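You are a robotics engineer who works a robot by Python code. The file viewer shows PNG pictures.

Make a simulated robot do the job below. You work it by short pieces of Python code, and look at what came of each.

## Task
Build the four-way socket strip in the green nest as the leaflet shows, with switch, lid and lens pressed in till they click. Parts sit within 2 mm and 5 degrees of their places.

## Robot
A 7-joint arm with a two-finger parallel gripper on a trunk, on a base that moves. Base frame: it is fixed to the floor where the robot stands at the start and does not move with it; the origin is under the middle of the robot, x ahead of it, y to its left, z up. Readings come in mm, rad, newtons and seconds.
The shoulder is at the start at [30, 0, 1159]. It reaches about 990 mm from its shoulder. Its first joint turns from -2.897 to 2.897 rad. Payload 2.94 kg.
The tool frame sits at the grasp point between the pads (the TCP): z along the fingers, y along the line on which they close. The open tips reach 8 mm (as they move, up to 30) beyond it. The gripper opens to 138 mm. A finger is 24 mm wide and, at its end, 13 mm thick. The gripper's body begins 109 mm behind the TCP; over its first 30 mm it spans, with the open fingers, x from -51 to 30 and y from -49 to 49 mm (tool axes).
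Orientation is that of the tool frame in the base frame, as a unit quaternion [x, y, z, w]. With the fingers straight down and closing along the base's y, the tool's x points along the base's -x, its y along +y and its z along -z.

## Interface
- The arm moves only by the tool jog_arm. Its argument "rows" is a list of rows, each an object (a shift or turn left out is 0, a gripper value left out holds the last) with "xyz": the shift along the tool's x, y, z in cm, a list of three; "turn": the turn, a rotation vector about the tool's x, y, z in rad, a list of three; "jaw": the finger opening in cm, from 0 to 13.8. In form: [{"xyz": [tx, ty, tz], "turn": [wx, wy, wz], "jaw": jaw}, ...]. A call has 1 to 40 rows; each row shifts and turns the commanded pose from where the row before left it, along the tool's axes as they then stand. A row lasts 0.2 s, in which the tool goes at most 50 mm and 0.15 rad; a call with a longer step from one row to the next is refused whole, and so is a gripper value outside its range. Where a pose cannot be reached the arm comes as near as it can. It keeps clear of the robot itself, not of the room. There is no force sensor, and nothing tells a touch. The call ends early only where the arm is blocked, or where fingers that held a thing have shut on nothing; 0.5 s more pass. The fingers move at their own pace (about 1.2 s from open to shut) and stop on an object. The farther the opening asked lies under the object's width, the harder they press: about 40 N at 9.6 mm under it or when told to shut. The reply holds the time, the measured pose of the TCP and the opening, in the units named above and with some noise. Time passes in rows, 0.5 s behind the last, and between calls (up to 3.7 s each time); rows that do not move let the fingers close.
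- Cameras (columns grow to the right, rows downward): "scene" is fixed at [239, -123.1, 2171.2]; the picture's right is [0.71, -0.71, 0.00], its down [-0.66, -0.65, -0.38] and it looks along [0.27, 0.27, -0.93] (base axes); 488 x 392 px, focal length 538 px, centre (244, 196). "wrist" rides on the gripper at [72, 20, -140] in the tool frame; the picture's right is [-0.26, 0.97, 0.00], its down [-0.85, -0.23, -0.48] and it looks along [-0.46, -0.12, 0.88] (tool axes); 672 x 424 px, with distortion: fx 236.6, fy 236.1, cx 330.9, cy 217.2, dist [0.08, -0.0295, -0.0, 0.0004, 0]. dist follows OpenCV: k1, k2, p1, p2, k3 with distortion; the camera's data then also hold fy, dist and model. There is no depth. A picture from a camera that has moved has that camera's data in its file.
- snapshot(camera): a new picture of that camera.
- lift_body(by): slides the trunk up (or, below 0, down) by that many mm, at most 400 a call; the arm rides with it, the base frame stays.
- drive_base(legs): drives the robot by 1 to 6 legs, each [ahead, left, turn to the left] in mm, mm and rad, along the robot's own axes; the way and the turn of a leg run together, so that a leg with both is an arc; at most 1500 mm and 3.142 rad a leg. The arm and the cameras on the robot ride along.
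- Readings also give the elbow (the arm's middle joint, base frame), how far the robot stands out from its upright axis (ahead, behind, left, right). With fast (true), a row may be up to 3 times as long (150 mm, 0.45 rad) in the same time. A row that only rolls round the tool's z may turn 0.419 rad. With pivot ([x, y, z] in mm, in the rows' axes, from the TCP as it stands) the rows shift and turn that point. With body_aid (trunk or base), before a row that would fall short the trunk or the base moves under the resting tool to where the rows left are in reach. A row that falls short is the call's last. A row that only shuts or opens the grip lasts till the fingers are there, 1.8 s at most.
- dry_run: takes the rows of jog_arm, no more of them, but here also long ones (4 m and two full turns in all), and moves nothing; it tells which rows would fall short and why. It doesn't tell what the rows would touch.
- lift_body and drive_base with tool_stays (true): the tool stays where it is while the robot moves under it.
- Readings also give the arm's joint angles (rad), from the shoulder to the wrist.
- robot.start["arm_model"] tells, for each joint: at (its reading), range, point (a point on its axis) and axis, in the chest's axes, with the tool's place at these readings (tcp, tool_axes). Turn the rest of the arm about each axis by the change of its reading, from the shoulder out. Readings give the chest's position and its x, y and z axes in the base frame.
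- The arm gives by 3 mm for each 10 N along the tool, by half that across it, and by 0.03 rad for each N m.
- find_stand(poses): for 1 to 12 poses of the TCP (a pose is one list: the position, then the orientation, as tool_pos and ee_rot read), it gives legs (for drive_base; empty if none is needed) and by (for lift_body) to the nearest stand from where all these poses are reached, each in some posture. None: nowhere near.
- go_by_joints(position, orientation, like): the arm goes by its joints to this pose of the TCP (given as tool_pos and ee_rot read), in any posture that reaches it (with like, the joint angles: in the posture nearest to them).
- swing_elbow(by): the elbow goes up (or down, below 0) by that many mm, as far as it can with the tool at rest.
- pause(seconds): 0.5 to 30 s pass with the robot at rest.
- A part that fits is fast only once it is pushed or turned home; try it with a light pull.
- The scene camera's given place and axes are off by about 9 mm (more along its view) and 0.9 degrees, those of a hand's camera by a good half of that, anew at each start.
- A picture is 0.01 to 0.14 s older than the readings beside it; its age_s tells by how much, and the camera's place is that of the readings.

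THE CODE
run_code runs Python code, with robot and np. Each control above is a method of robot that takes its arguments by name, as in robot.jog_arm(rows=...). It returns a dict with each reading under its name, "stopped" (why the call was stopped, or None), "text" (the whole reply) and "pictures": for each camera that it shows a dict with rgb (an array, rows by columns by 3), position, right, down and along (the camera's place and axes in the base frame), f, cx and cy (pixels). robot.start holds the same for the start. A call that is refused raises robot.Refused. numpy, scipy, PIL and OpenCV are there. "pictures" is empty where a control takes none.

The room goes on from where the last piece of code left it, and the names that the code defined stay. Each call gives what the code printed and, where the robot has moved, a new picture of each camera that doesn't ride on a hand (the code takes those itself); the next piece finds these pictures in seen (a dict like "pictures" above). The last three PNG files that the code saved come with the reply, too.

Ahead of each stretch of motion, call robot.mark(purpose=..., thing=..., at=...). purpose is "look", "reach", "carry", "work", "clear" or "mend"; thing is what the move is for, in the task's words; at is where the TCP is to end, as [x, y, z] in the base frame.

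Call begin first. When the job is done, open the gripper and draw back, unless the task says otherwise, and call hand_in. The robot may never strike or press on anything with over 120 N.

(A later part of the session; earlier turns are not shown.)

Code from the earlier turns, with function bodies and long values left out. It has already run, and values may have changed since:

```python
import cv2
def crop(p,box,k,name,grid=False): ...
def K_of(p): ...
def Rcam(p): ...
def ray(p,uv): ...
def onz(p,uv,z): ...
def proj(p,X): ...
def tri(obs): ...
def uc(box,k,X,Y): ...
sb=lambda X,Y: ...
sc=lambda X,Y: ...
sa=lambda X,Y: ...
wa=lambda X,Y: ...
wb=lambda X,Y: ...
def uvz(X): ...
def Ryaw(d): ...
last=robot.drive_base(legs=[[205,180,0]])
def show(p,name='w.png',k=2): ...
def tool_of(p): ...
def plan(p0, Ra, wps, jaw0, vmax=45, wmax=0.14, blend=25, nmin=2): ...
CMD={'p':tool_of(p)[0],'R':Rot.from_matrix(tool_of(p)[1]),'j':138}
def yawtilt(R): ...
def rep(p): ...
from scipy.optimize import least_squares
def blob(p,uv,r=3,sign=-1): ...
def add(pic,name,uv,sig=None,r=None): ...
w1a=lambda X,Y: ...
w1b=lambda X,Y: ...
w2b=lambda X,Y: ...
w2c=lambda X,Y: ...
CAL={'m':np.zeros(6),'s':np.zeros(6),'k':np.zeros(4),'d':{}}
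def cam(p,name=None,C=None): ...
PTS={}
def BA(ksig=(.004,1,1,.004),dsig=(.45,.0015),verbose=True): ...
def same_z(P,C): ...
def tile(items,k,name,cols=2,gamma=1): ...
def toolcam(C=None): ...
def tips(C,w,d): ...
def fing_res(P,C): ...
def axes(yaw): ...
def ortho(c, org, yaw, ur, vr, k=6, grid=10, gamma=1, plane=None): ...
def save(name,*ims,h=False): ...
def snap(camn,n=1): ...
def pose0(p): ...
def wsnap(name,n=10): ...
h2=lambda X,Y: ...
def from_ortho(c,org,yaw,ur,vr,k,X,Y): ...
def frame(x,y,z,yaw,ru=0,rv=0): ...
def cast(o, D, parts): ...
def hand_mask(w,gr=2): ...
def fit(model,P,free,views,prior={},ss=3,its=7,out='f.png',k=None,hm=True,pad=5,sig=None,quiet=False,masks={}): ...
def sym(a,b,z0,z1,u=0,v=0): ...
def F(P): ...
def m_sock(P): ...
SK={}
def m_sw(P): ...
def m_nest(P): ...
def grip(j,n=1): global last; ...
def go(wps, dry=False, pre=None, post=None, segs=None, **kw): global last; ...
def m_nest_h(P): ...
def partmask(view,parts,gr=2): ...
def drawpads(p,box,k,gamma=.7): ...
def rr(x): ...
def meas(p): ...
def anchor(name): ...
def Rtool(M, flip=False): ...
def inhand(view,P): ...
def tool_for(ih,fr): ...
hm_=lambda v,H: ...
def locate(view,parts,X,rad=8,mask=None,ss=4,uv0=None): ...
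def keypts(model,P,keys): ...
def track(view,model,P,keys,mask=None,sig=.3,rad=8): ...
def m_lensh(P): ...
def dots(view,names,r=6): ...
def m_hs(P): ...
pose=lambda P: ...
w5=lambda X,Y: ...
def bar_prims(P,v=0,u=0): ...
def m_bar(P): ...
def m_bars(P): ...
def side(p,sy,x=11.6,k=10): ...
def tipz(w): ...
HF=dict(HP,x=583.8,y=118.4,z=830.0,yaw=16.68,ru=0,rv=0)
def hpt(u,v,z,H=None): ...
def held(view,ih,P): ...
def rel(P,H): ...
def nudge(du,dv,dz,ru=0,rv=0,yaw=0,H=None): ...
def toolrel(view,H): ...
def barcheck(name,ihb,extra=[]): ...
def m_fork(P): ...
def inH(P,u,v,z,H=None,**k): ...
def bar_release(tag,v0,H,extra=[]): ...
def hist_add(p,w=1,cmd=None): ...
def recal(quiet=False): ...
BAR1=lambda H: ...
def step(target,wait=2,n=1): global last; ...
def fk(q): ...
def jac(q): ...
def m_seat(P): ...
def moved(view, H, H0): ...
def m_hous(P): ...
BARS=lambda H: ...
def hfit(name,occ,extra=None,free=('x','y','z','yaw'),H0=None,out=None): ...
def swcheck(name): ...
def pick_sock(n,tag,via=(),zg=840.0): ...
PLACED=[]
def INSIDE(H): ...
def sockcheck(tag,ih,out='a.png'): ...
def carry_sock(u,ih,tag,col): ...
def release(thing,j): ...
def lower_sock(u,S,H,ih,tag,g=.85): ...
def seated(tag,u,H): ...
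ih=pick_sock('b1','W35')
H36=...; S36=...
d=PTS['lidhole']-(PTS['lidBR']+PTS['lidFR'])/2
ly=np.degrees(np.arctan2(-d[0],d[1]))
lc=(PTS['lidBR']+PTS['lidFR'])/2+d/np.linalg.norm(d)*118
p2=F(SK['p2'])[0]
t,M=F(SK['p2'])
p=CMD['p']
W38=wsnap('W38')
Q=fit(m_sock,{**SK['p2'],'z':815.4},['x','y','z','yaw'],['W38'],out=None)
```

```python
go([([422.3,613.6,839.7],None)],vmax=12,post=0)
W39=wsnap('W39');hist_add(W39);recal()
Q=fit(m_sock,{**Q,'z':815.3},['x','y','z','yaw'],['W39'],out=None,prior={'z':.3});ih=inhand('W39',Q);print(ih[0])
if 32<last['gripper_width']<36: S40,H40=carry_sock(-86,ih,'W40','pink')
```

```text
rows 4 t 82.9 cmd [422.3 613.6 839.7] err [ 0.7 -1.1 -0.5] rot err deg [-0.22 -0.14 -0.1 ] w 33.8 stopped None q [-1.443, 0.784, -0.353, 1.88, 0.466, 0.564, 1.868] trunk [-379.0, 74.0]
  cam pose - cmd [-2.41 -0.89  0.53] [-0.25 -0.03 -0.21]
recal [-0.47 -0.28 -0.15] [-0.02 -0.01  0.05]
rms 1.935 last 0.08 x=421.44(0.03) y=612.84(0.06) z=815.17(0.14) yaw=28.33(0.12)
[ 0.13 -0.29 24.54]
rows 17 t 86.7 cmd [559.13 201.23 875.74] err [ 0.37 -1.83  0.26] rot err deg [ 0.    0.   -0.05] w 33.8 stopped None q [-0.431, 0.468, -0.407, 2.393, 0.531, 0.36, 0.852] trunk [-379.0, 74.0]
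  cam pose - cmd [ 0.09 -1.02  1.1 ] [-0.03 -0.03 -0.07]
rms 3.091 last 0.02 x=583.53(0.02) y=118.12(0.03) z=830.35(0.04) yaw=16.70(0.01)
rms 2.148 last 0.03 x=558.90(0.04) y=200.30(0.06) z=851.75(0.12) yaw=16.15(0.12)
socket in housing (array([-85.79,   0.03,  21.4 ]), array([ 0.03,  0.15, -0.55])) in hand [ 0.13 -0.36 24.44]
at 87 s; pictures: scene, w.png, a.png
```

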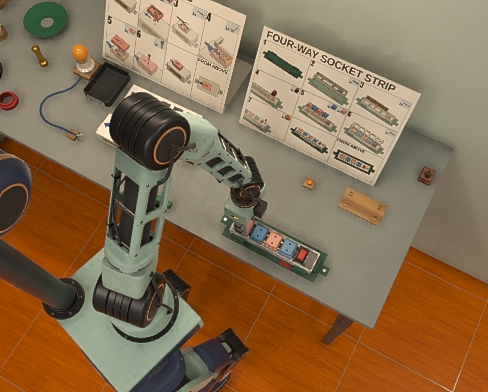

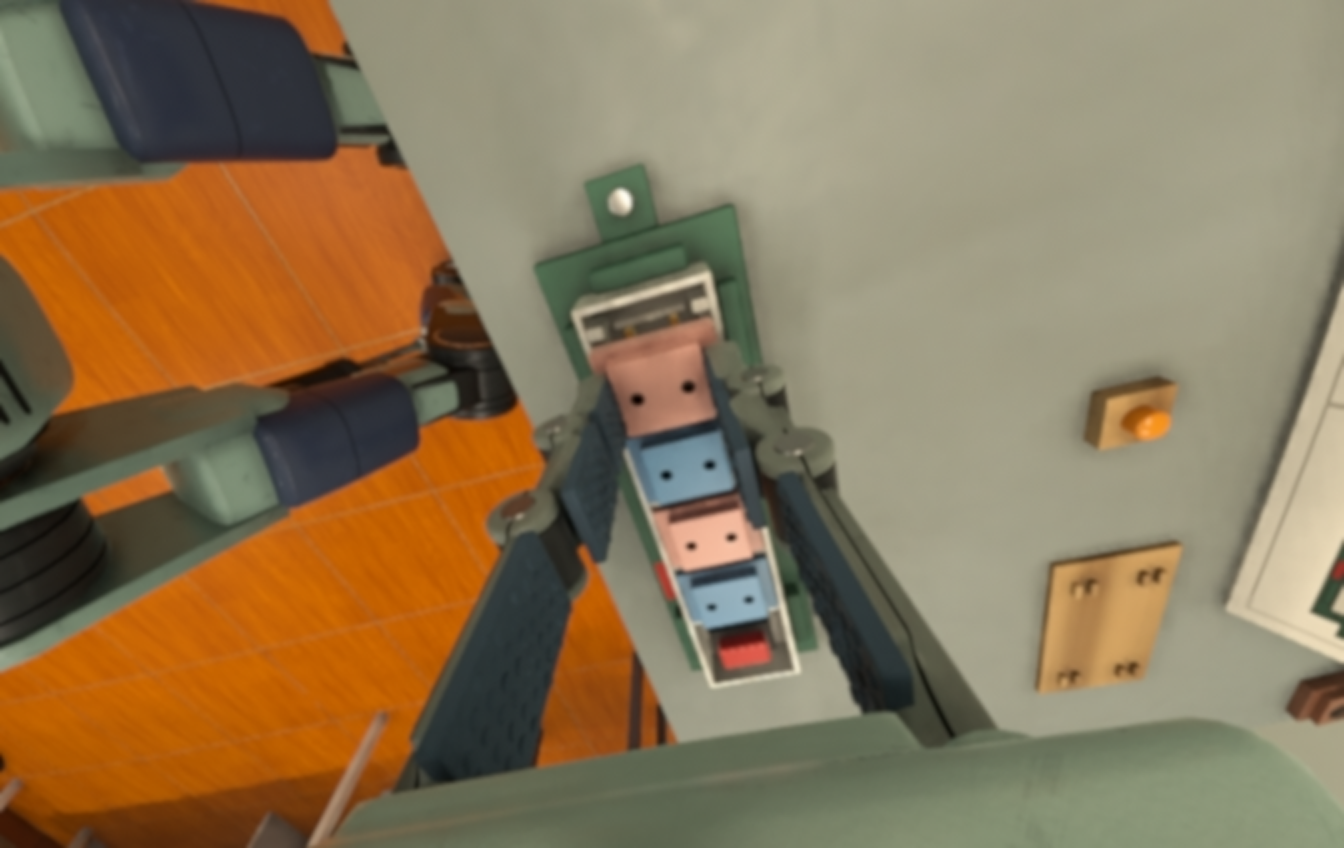

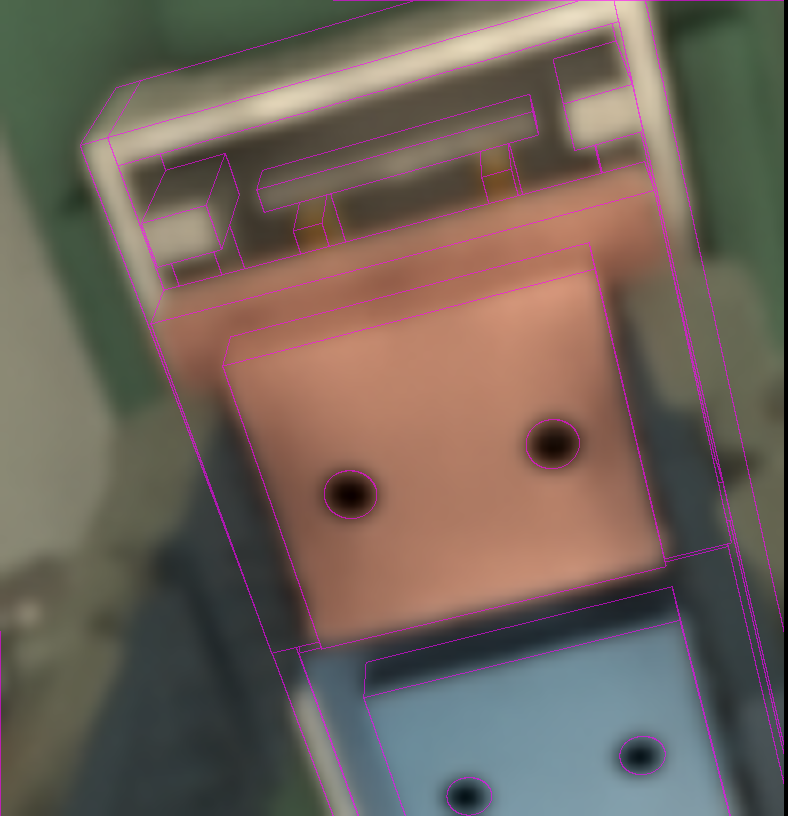

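```python
S41,H41=lower_sock(-86,S40,H40,ih,'W41',g=.75)
for v in('W38','W39'): dots(v,['t1','t2'],7)
dots('W38',['p2a','p2b'],6)
BA(dsig=(.6,.002),verbose=False);print(CAL['d']['W38'],CAL['d']['W39'])
def lid_prims(P):
    L,W,t=P['L'],P['W'],P['t'];B=[]
    win=[(u-P['wa']/2,u+P['wa']/2,P['wb']) for u in(-86,-44,-2,40)]+[(79-P['sa']/2,79+P['sa']/2,P['sb']),(P['hu']-P['ha']/2,P['hu']+P['ha']/2,P['ha'])]
    u=-L/2
    for a,b,w in win:
        B+=[(u,a,-W/2,W/2,-t,0),(a,b,w/2,W/2,-t,0),(a,b,-W/2,-w/2,-t,0)];u=b
    B.append((u,L/2,-W/2,W/2,-t,0))
    for s_ in(1,-1): B+=[sym(L-2*P['si'],2.5,-P['h'],-t,v=s_*(W/2-1.25-P['si'])),sym(2.5,W-2*P['si'],-P['h'],-t,u=s_*(L/2-1.25-P['si']))]
    return B
def m_lid(P): return [(F(P),lid_prims(P))]
LD=dict(x=653.5,y=636.5,z=805,yaw=197.6,_ah=.12,L=236,W=54,t=3,wa=32,wb=36,sa=18,sb=28,hu=104.5,ha=9,h=6.3,si=0)
LD=fit(m_lid,LD,['x','y','z','yaw','t','wa','wb','sa','sb','hu','ha','h'],['W1','W38','W39','S0'],out=None,its=7)
fit(m_lid,LD,[],['W39'],out='b.png',k=4);crop(W39,(540,130,672,330),7,'c.png')
```

```text
rows 5 t 88.0 cmd [559.06 201.38 863.74] err [-0.76 -1.28  0.26] rot err deg [-0.16 -0.02 -0.32] w 33.8 stopped None q [-0.394, 0.501, -0.365, 2.391, 0.562, 0.326, 0.824] trunk [-379.0, 74.0]
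  cam pose - cmd [-0.59 -0.21  1.58] [-0.09  0.04 -0.32]
rms 3.059 last 0.02 x=582.96(0.02) y=118.67(0.02) z=829.94(0.04) yaw=16.79(0.01)
rms 2.298 last 0.06 x=558.27(0.04) y=200.81(0.07) z=839.83(0.14) yaw=16.13(0.16)
socket in housing (array([-85.78,   0.09,   9.89]), array([-0.  ,  0.09, -0.65])) in hand [ 0.06 -0.34 24.51]
chi2 109.3065159415691 dof 335
mount [-4.33 -2.62  6.6 ] [-0.48  0.14  0.39] sd [0.39 0.28 0.3 ] [0.09 0.08 0.06]
scene [-0.46 -3.95 -6.61] [-0.04 -0.32 -0.17] k [-0.03 -0.01 -0.08  0.11] [0.2  0.29 0.39 0.34]
{}
[ 0.14 -0.01 -0.41  0.    0.   -0.  ] [-0.35 -0.09 -0.12 -0.   -0.   -0.  ]
rms 3.574 last 0.09 x=653.60(0.03) y=636.87(0.01) z=805.49(0.02) yaw=197.70(0.01) t=1.85(0.03) wa=30.29(0.03) wb=34.35(0.03) sa=16.67(0.07) sb=26.10(0.08) hu=104.15(0.07) ha=7.06(0.10) h=7.75(0.04)
at 88 s; pictures: scene, a.png, b.png, c.png
```

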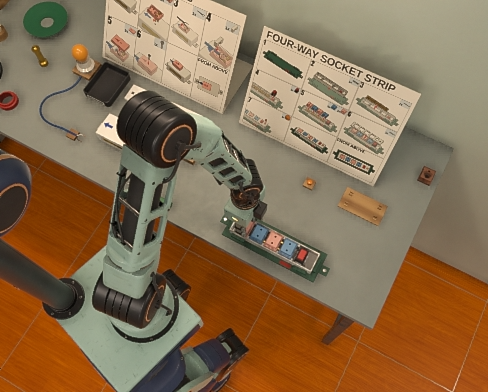

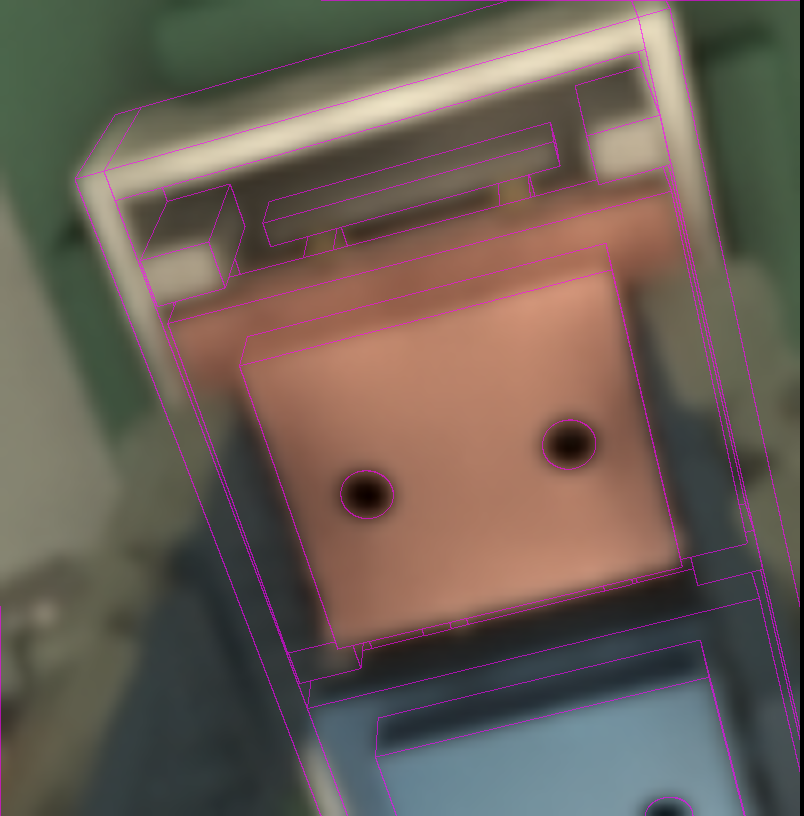

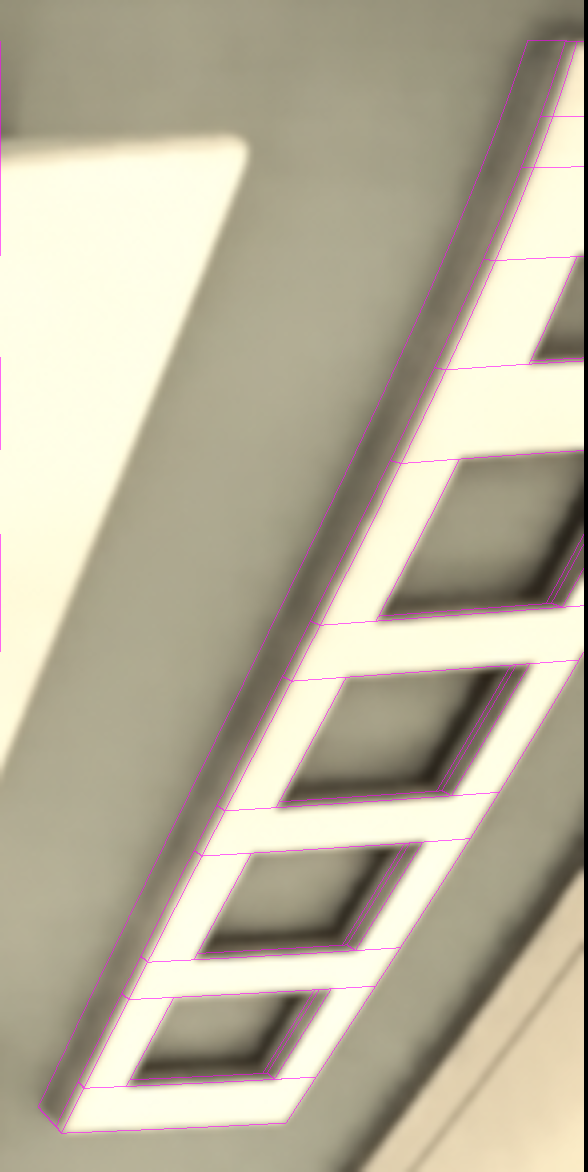

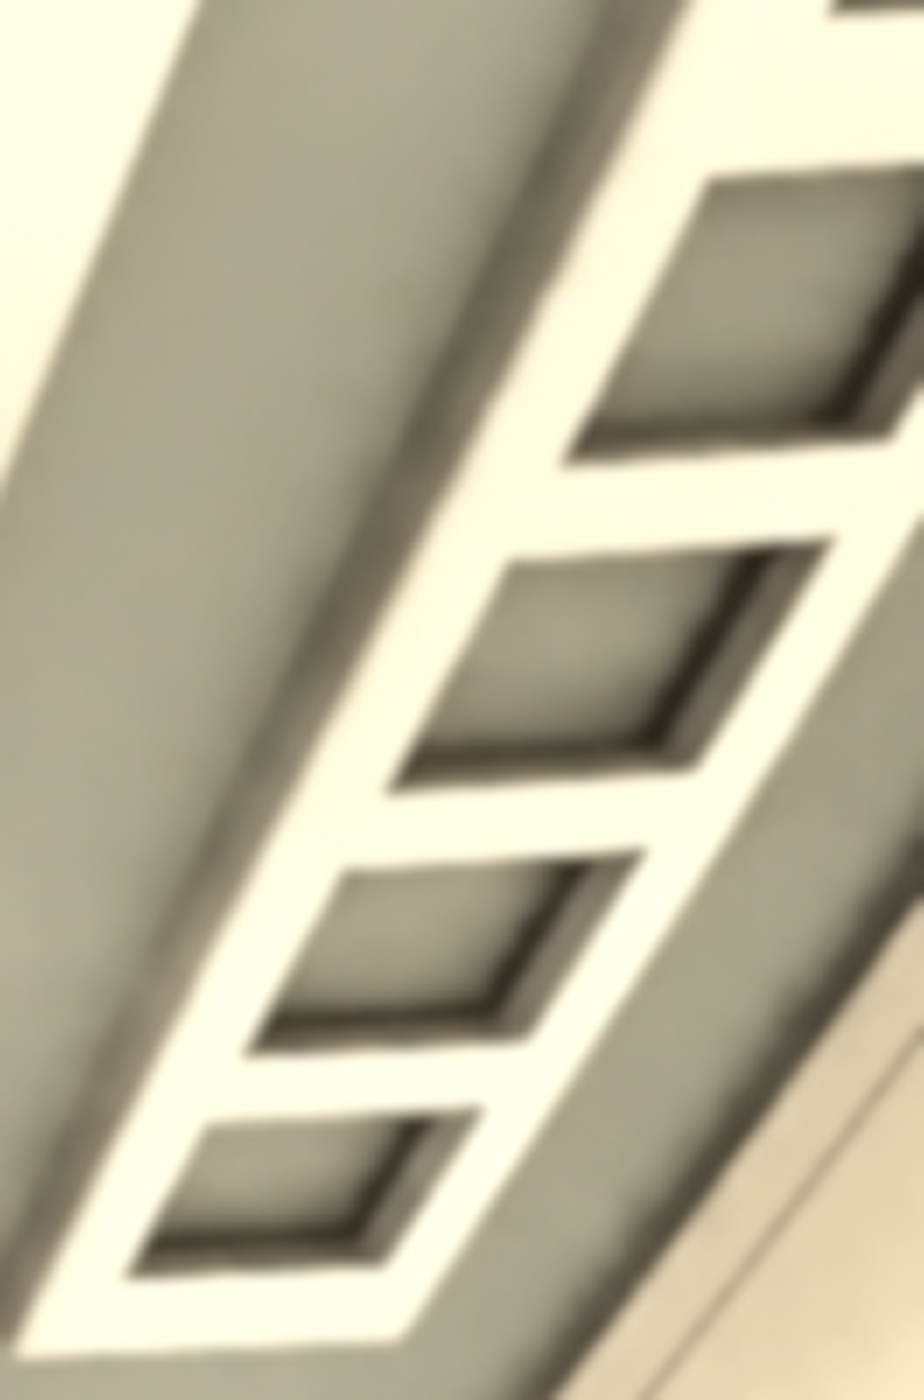

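```python
PLACED.append((-85.8,.1));HF.update(x=583.3,y=118.7,z=830.0,yaw=16.6)
release('pink socket',68)
t,M=F(LD);Rl=Rtool(M,True);p=CMD['p'];print(yawtilt(Rl))
robot.mark(purpose='reach',thing='lid',at=[float(t[0]),float(t[1]),831.])
go([([p[0],p[1],892],None),([t[0]-3,t[1],880],Rl)],vmax=44,blend=16,segs=[([([t[0],t[1],847],None)],dict(vmax=18))])
W42=wsnap('W42');show(W42);hist_add(W42)
L42=fit(m_lid,{**LD,'t':3.5,'h':6.5},['x','y','z','yaw','L','W','wa','wb','sa','sb','hu','ha','t'],['W42'],out=None);print(inhand('W42',L42)[0])
save('a.png',ortho(cam('W42'),F(L42)[0],L42['yaw'],(-125,125),(-38,38),6))
```

```text
grip w 67.6 [558.6, 199.9, 864.7] None t 88.8
[-72.3   0.   -0. ]
rows 16 t 92.5 cmd [653.6  636.87 847.  ] err [-0.8  -0.17 -0.4 ] rot err deg [ 0.09 -0.07 -0.13] w 67.6 stopped None q [-1.079, 1.084, -0.456, 1.229, 0.503, 0.939, 1.808] trunk [-379.0, 74.0]
  cam pose - cmd [-1.12  0.74  0.44] [ 0.2  -0.04 -0.12]
rms 1.691 last 0.23 x=653.10(0.01) y=636.64(0.01) z=806.40(0.02) yaw=197.77(0.00) L=234.82(0.05) W=53.54(0.01) wa=30.69(0.02) wb=34.67(0.02) sa=17.05(0.02) sb=27.03(0.03) hu=104.03(0.02) ha=8.06(0.02) t=10.87(0.08)
[-0.5  -0.04 40.61]
at 92 s; pictures: scene, w.png, a.png
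```

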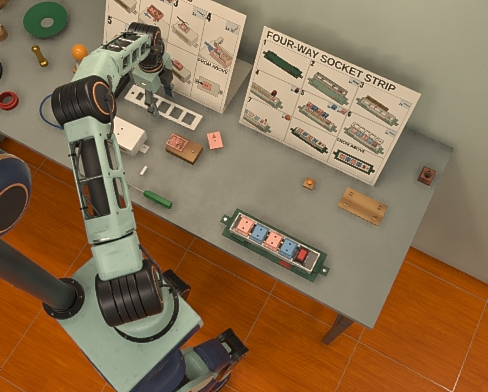

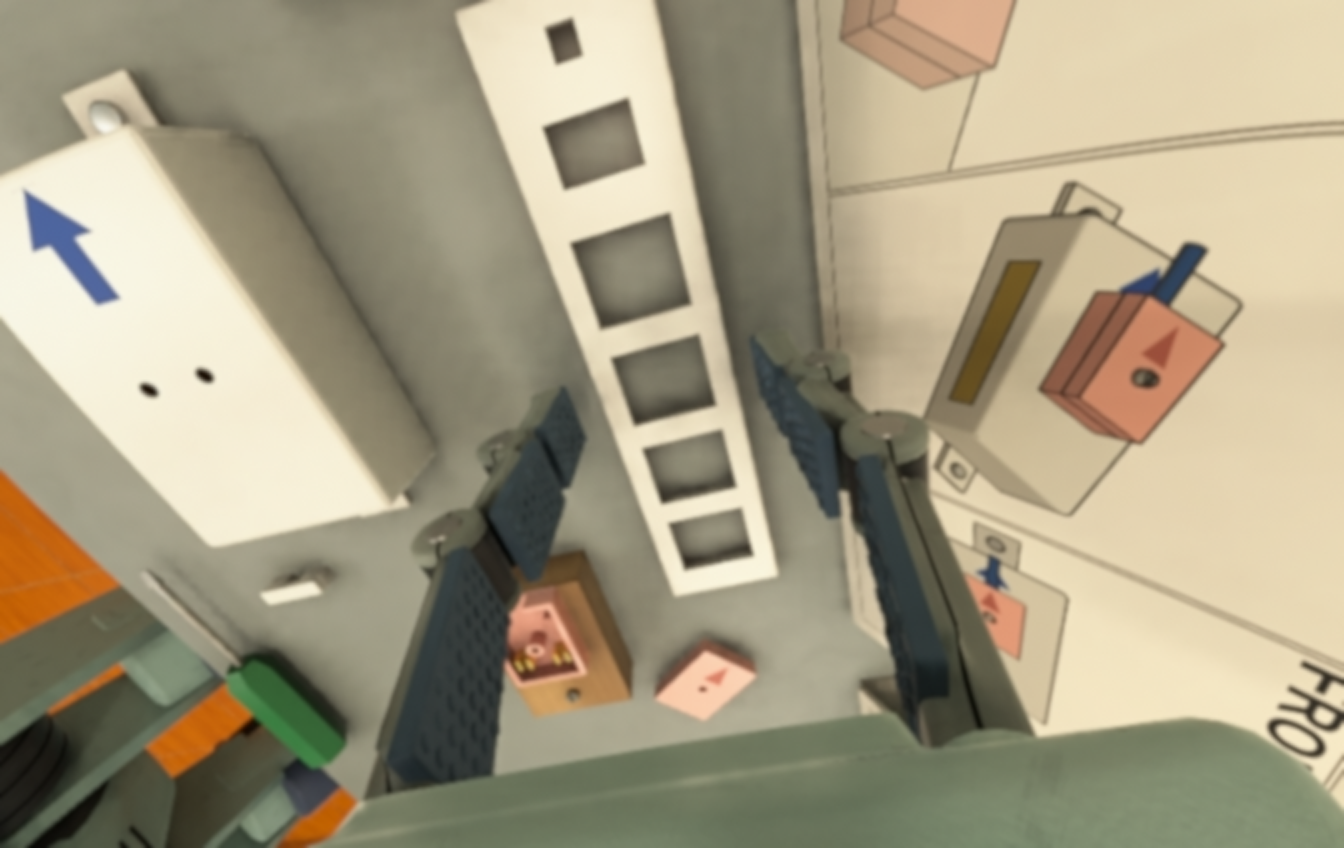

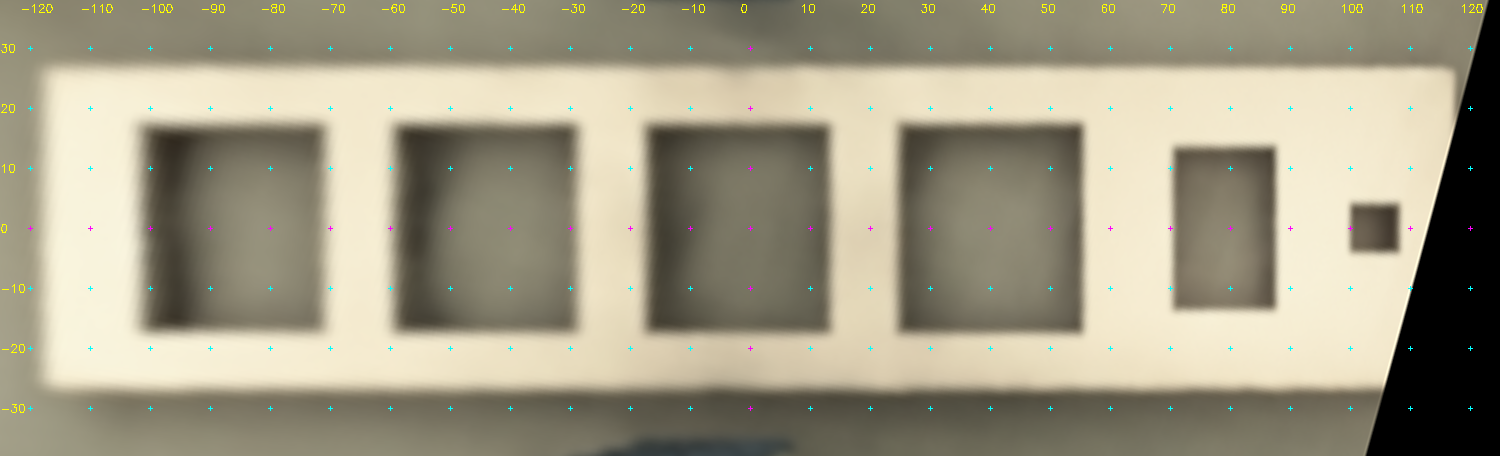

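```python
LD.update(t=3,h=6.5,wa=30.9,wb=34.9,sa=17.1,sb=27.1,hu=104,ha=8.1)
L42=fit(m_lid,LD,['x','y','z','yaw','wa','wb','sa','sb','ha','W'],['W42'],out=None);print(inhand('W42',L42)[0])
dots('W42',['t1','t2'],7);dots('W42',['cov'],3);BA(dsig=(.6,.002),verbose=False);print(CAL['d']['W42'],cam('W42')['T'][0])
dz=inhand('W42',L42)[0][2]-25.6;print(dz)
go([(CMD['p']+[0,0,-dz],None)],vmax=9,post=0)
W43=wsnap('W43');show(W43);hist_add(W43)
L43=fit(m_lid,{**L42,'ru':0,'rv':0},['x','y','z','yaw','ru','rv'],['W43'],out=None);ihl=inhand('W43',L43);print(ihl[0],ihl[1]*57.3)
```

```text
rms 2.151 last 0.03 x=653.12(0.01) y=636.61(0.01) z=806.04(0.02) yaw=197.77(0.01) wa=30.54(0.02) wb=34.64(0.03) sa=16.98(0.03) sb=26.94(0.04) ha=7.92(0.03) W=53.60(0.02)
[-0.53 -0.03 40.97]
chi2 109.46685979810462 dof 341
mount [-4.33 -2.62  6.6 ] [-0.48  0.14  0.4 ] sd [0.38 0.28 0.29] [0.08 0.07 0.05]
scene [-0.55 -3.94 -6.64] [-0.04 -0.31 -0.17] k [-0.03 -0.01 -0.08  0.11] [0.2  0.28 0.38 0.34]
{}
[-0.01  0.05 -0.1  -0.   -0.   -0.  ] [652.94 637.12 846.91]
15.265248358245039
rows 4 t 94.6 cmd [653.6  636.87 831.73] err [ 1.8  -0.37 -1.93] rot err deg [ 0.09 -0.07 -0.13] w 53.9 stopped None q [-1.07, 1.112, -0.445, 1.216, 0.51, 0.92, 1.806] trunk [-379.0, 74.0]
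  cam pose - cmd [-1.21  0.26 -1.26] [ 0.17  0.12 -0.27]
rms 2.070 last 0.03 x=653.52(0.01) y=637.08(0.01) z=805.79(0.02) yaw=197.77(0.01) ru=0.43(0.04) rv=0.13(0.01)
[ 0.28 -0.19 24.88] [[ 57.3   -0.21   0.22]
 [ -0.21 -57.3    0.44]
 [  0.22  -0.44 -57.3 ]]
at 95 s; pictures: scene, w.png
```

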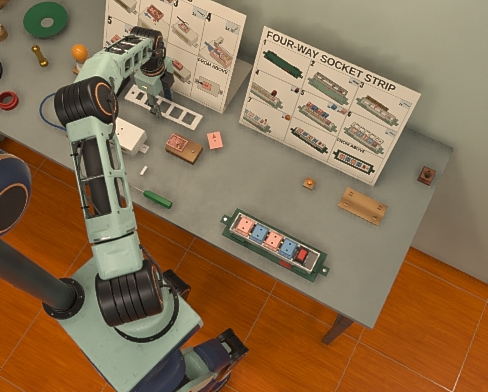

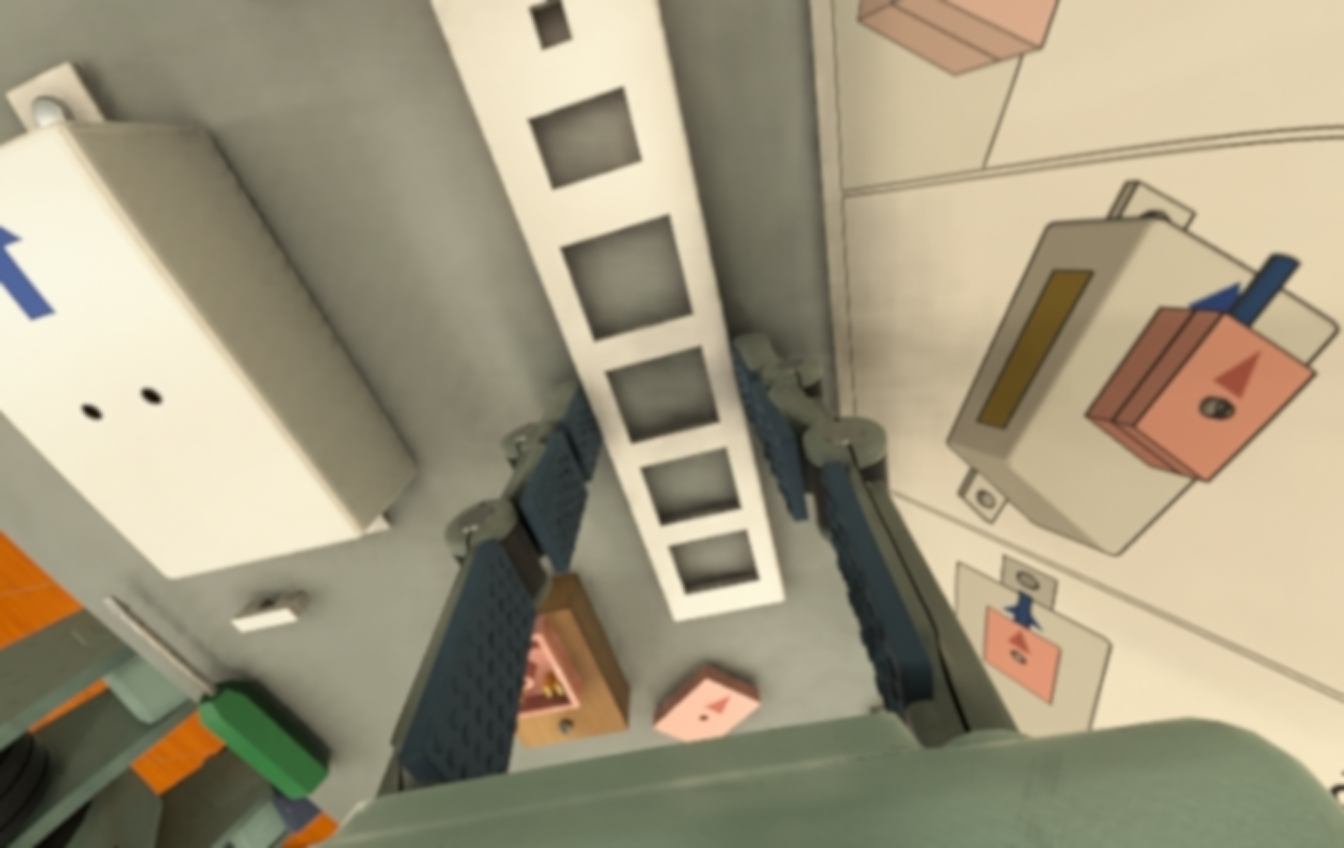

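```python
recal()
LD.update({k:L42[k] for k in['wa','wb','sa','sb','ha','W']})
Rt=Ryaw(HF['yaw']+90-.2);pt=hpt(0,0,20)-Rt.apply(ihl[0]);p=CMD['p'];print(pt)
wp=[(p+[-3,0,45],None),([612,570,912],Ryaw(-57)),([590,340,920],Ryaw(27)),(pt+[0,0,26],Rt)]
sg=[([(pt,None)],dict(vmax=12))]
go(wp,vmax=36,wmax=.145,blend=18,segs=sg,dry=True)
```

```text
recal [-0.01 -0.05 -0.01] [ 0.  0. -0.]
[583.04 118.91 874.88]
29 every row is in reach
at 95 s; pictures: scene
```

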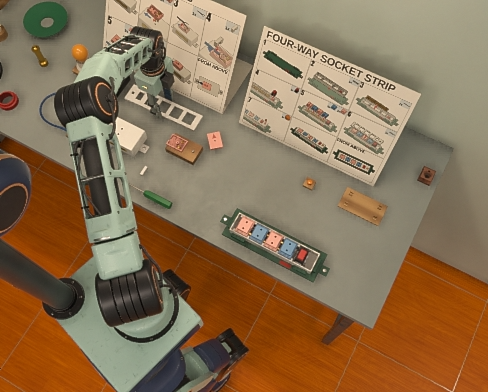

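```python
robot.mark(purpose='carry',thing='lid onto the housing',at=[float(a) for a in pt-[0,0,13.5]])
go(wp,vmax=36,wmax=.145,blend=18,segs=sg)
W44=wsnap('W44');show(W44)
L44=held('W44',ihl,LD)
L44=fit(m_lid,L44,['x','y','z','yaw','rv'],['W44'],out=None);print(inhand('W44',L44)[0],inhand('W44',L44)[1]*57.3,rel(L44,HF))
c=cam('W44')
save('a.png',ortho(c,hpt(0,0,10.1),HF['yaw'],(-125,125),(-38,38),6),ortho(c,np.r_[hpt(0,0,0)[:2],L44['z']],HF['yaw'],(-125,125),(-38,38),6))
```

```text
rows 29 t 100.8 cmd [583.04 118.91 874.88] err [ 0.36 -2.01 -0.98] rot err deg [-0.28  0.21 -0.39] w 53.9 stopped None q [0.332, 0.492, 0.169, 2.297, -0.234, 0.372, -1.81] trunk [-379.0, 74.0]
  cam pose - cmd [ 0.75 -1.71 -0.96] [-0.3   0.18 -0.37]
rms 3.419 last 0.02 x=583.44(0.01) y=117.27(0.01) z=849.65(0.03) yaw=16.38(0.01) rv=-0.17(0.02)
[ 0.33  0.01 24.58] [[ 57.3   -0.23  -0.02]
 [ -0.23 -57.3    0.44]
 [ -0.03  -0.44 -57.3 ]] (array([ 1.41, -0.27, 19.65]), array([ 0.26, -0.17, -0.22]))
at 101 s; pictures: scene, w.png, a.png
```

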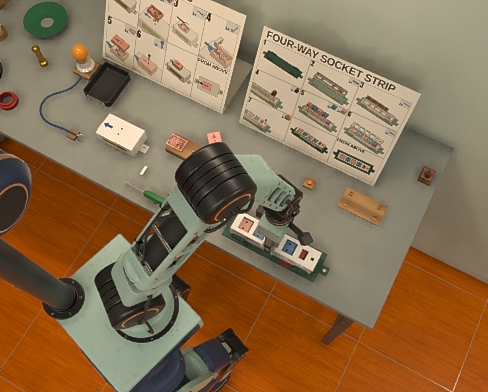

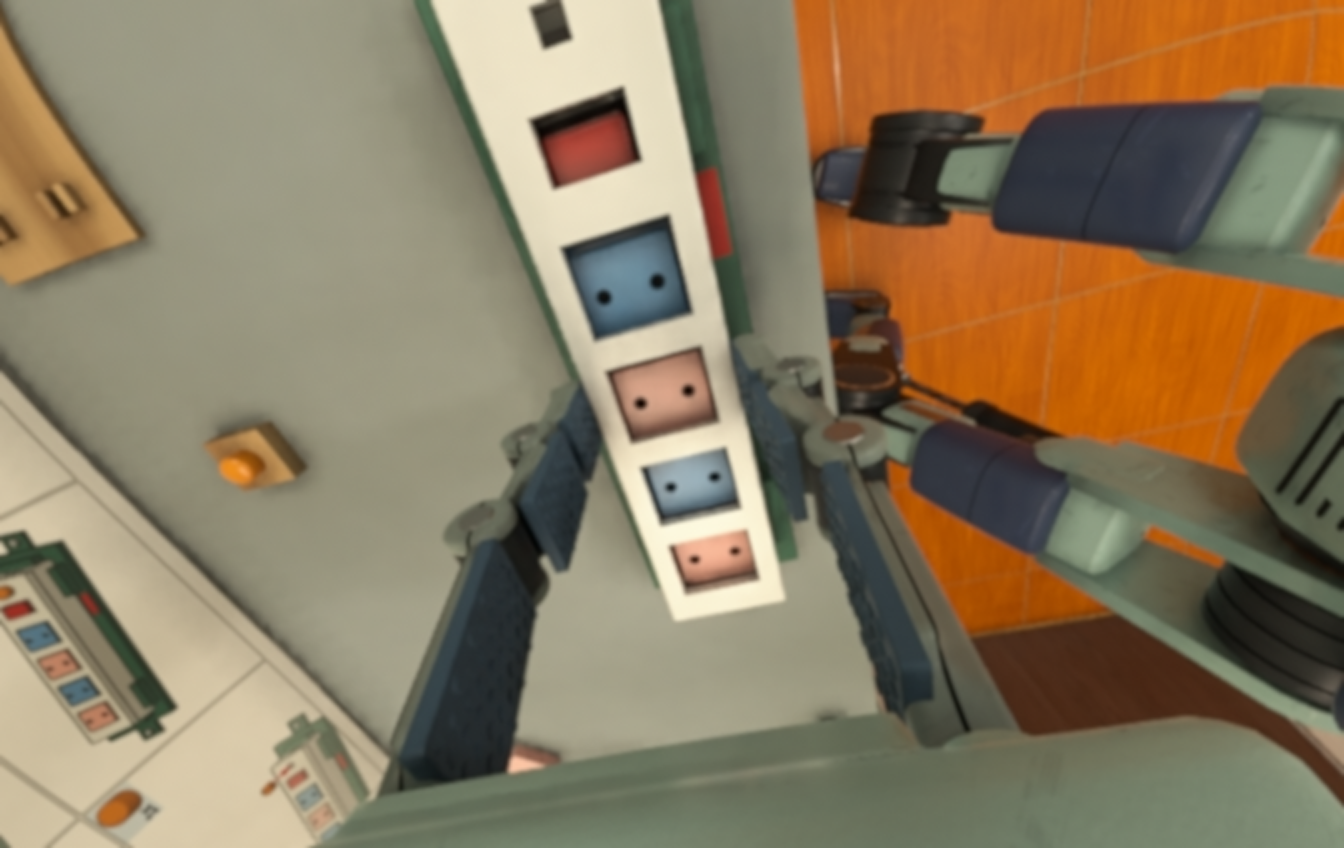

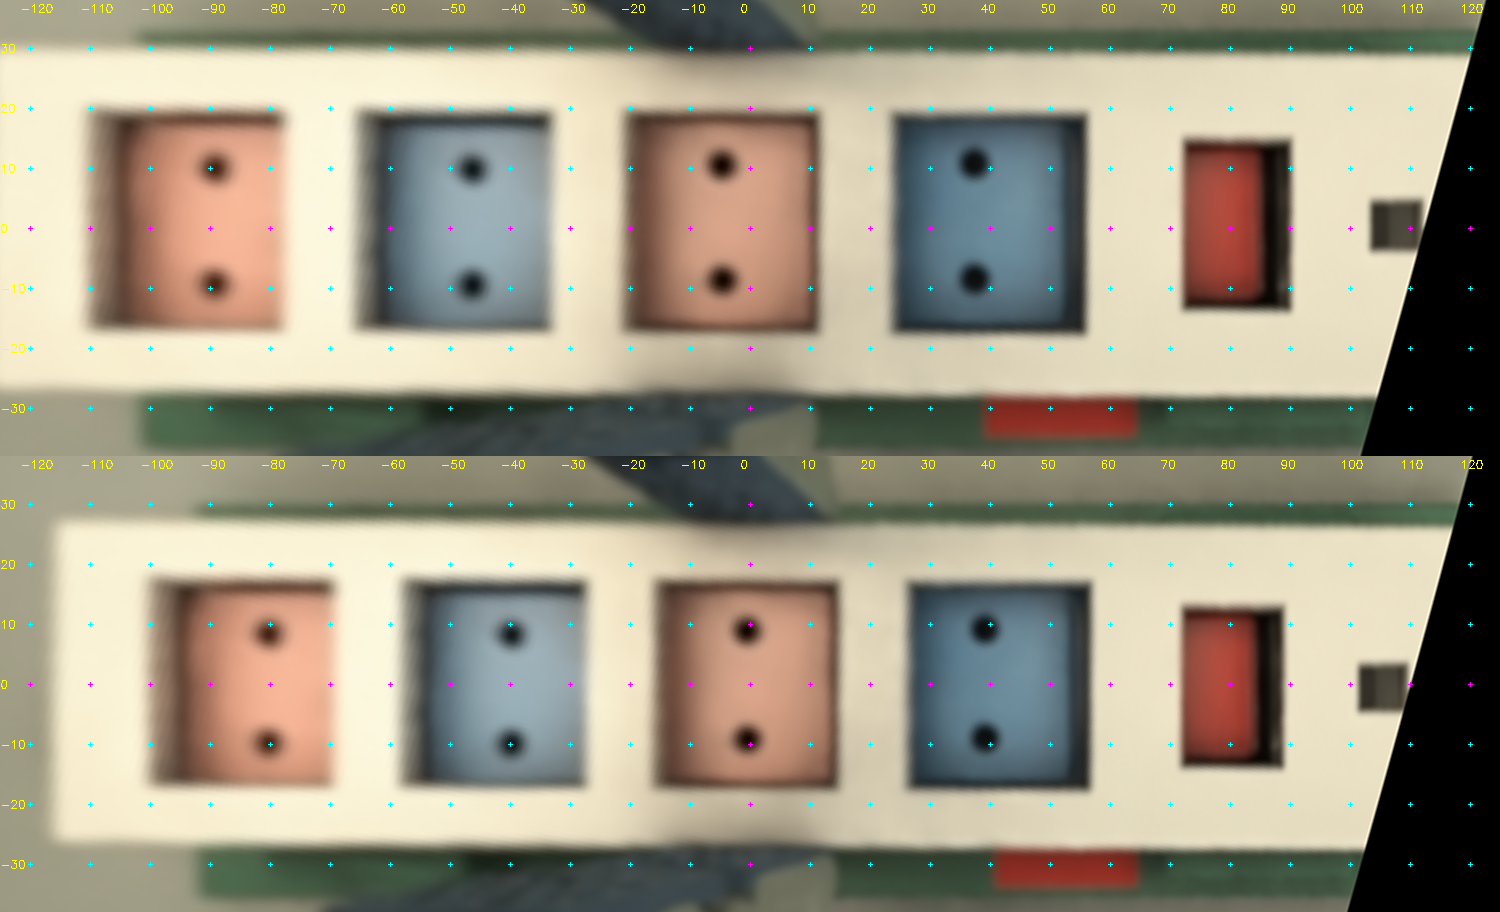

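```python
US=np.array([-86,-44,-2,40.])
def sockdots(tag,guess):
    c=cam(tag);uv=[]
    for u in US:
        for v in(9.5,-9.5):
            q=proj(c,hpt(u,v,0,guess))[0];r=5 if u>-20 else 4
            g=cv2.GaussianBlur(c['f32'].mean(2),(0,0),1);xi,yi=int(round(q[0])),int(round(q[1]));w=g[yi-4:yi+5,xi-4:xi+5];iy,ix=np.unravel_index(w.argmin(),w.shape)
            uv.append(blob(c,(xi+ix-4,yi+iy-4),r))
    uv=np.array(uv);X=np.array([[u,v,0] for u in US for v in(9.5,-9.5)])
    def rr(x): t,M=frame(*x);return (proj(c,X@M.T+t)-uv).ravel()
    x=least_squares(rr,[guess[k] for k in('x','y','z','yaw')]).x;T=dict(zip(('x','y','z','yaw'),x))
    return T,onz(c,uv,T['z'])
def lidcheck(tag,guess):
    Lq=fit(m_lid,held(tag,ihl,LD),['x','y','z','yaw','rv'],[tag],out=None,its=5,quiet=True)
    T,X=sockdots(tag,guess);t,M=frame(Lq['x'],Lq['y'],Lq['z'],Lq['yaw']);Y=(X-t)@M;C=(Y[::2]+Y[1::2])/2;C[:,0]-=US;D=Y[::2]-Y[1::2]
    print('lid in hand',inhand(tag,Lq)[0],inhand(tag,Lq)[1][2]*57.3,'lid vs socket tops',rel(Lq,T),'tops',T);print('socket off window u',C[:,0],'v',C[:,1],'yaw',np.degrees(np.arctan2(-D[:,0],D[:,1])),'holes',np.linalg.norm(D,axis=1))
    save('a.png',ortho(cam(tag),[Lq['x'],Lq['y'],T['z']+.5],Lq['yaw'],(-125,125),(-38,38),6),ortho(cam(tag),[Lq['x'],Lq['y'],Lq['z']],Lq['yaw'],(-125,125),(-38,38),6));return Lq,T
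L44,T44=lidcheck('W44',inH({},-2.5,.7,10.1))
```

```text
lid in hand [ 0.33  0.01 24.58] [ -0.03  -0.44 -57.3 ] lid vs socket tops (array([ 3.85, -1.1 ,  8.9 ]), array([ 0.26, -0.17, -0.71])) tops {'x': np.float64(583.3587421795941), 'y': np.float64(121.27142874344023), 'z': np.float64(840.7503876730073), 'yaw': np.float64(17.08646771635849)}
socket off window u [-4.18 -3.37 -3.83 -3.99] v [0.18 0.17 1.14 1.57] yaw [-0.12  0.17  0.57  0.46] holes [19.5  19.51 19.31 19.53]
at 101 s; pictures: a.png
```

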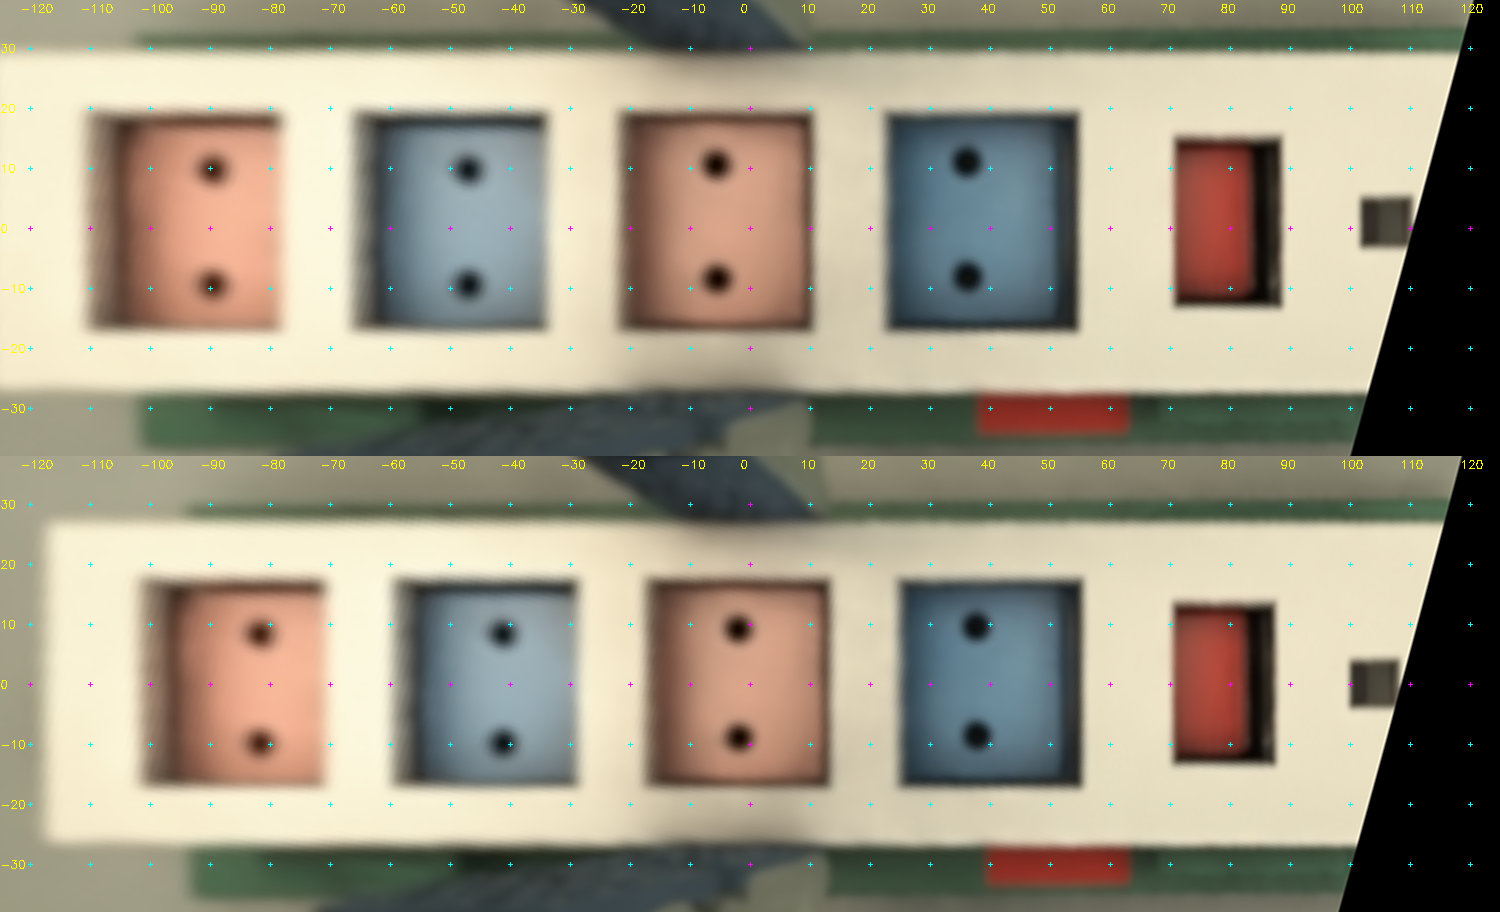

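```python
go([nudge(-3.6,1.0,-3.8,0,.12,.5)],vmax=4)
W45=wsnap('W45');L45,T45=lidcheck('W45',T44)
```

```text
rows 3 t 101.6 cmd [582.97 122.65 871.08] err [ 0.83 -2.95  0.22] rot err deg [ 0.07 -0.17 -0.23] w 53.9 stopped None q [0.335, 0.496, 0.175, 2.302, -0.234, 0.356, -1.813] trunk [-379.0, 74.0]
  cam pose - cmd [ 0.04 -0.7  -0.77] [-0.1  -0.14 -0.27]
lid in hand [ 0.35  0.04 24.73] [  0.    -0.44 -57.3 ] lid vs socket tops (array([ 0.49, -0.17,  6.62]), array([ 0.54,  0.08, -0.13])) tops {'x': np.float64(583.3694671825929), 'y': np.float64(121.64579973811725), 'z': np.float64(839.5477935114611), 'yaw': np.float64(17.124327447457517)}
socket off window u [-0.79 -0.03 -0.5  -0.59] v [ 0.15 -0.26  0.3   0.27] yaw [-1.03 -0.29  0.07 -0.18] holes [19.44 19.49 19.19 19.43]
at 102 s; pictures: scene, a.png
```

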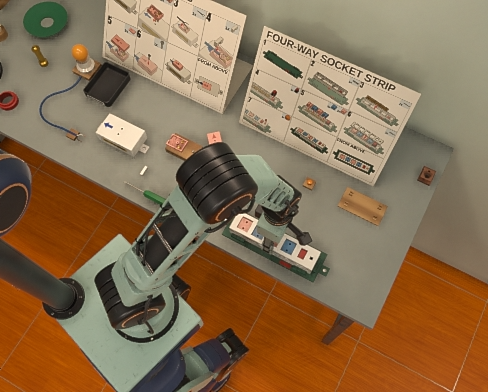

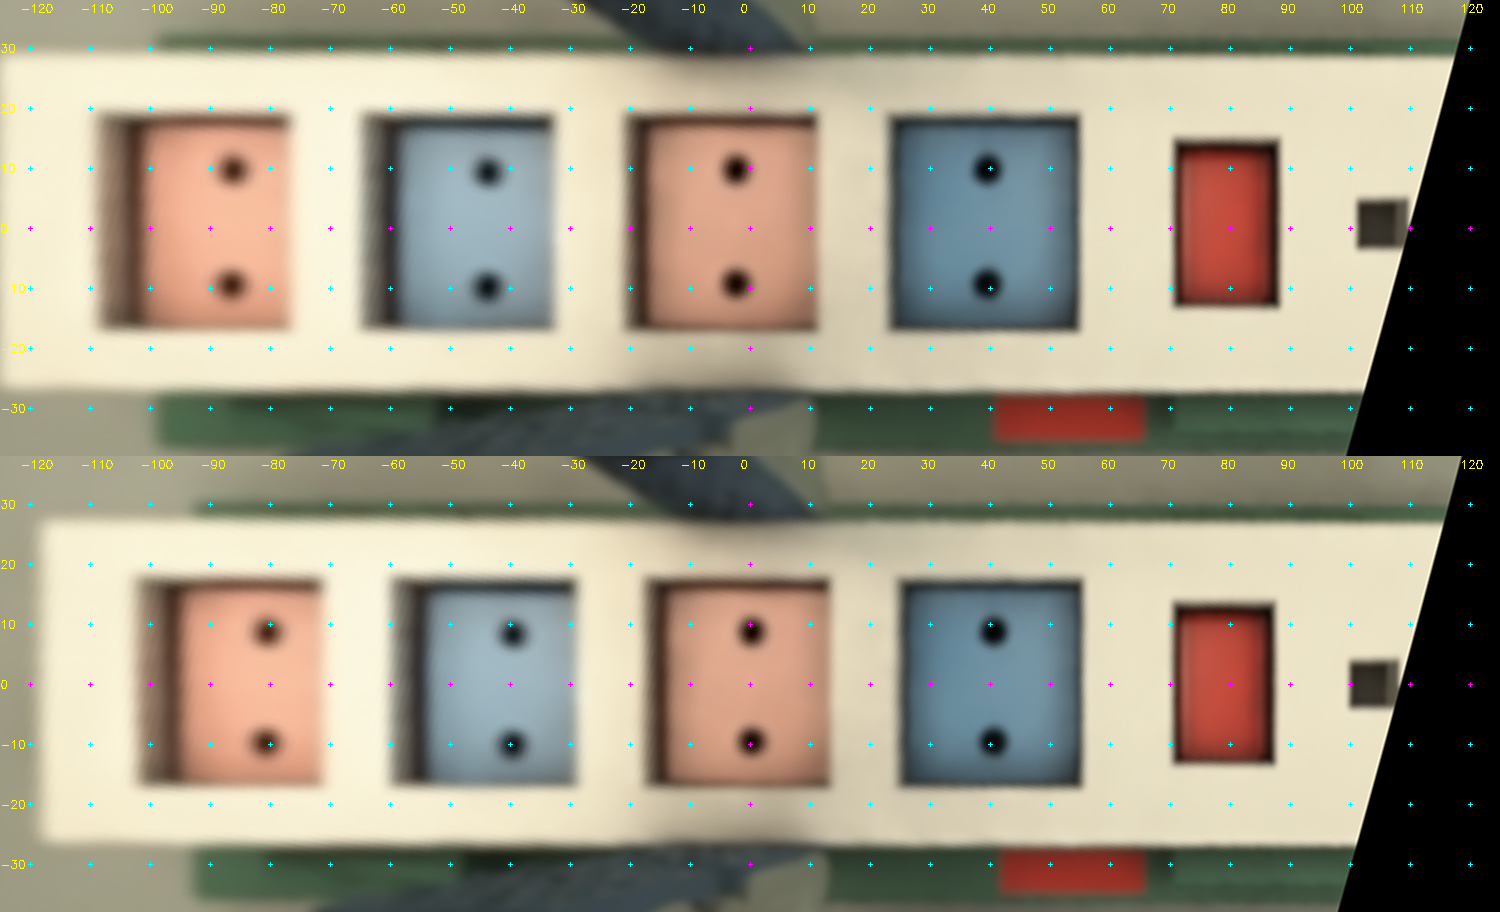

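```python
go([nudge(-.3,.1,-1.5,-.15,0,0),nudge(-.3,.1,-7.5,-.15,0,0)],vmax=3,blend=.5)
W46=wsnap('W46');W46['P0']=(meas(W46)[0],meas(W46)[1].as_matrix());L46,T46=lidcheck('W46',T45)
```

```text
rows 4 t 102.5 cmd [582.98 122.96 863.58] err [-0.08 -2.06  5.32] rot err deg [-0.12 -0.43 -0.39] w 53.9 stopped None q [0.325, 0.504, 0.168, 2.304, -0.241, 0.346, -1.805] trunk [-379.0, 74.0]
  cam pose - cmd [ 0.07 -1.72  4.92] [-0.14 -0.37 -0.37]
lid in hand [ 0.4  -0.06 24.75] [ -0.05  -0.44 -57.3 ] lid vs socket tops (array([-0.07, -0.64,  4.08]), array([ 0.64, -0.17, -0.4 ])) tops {'x': np.float64(583.8766965635283), 'y': np.float64(120.8058112150089), 'z': np.float64(839.878274635183), 'yaw': np.float64(17.112255713701682)}
socket off window u [-0.26  0.55  0.   -0.  ] v [0.28 0.07 0.55 1.04] yaw [-0.33 -0.12  0.22 -0.19] holes [19.29 19.38 19.21 19.28]
at 103 s; pictures: scene, a.png
```

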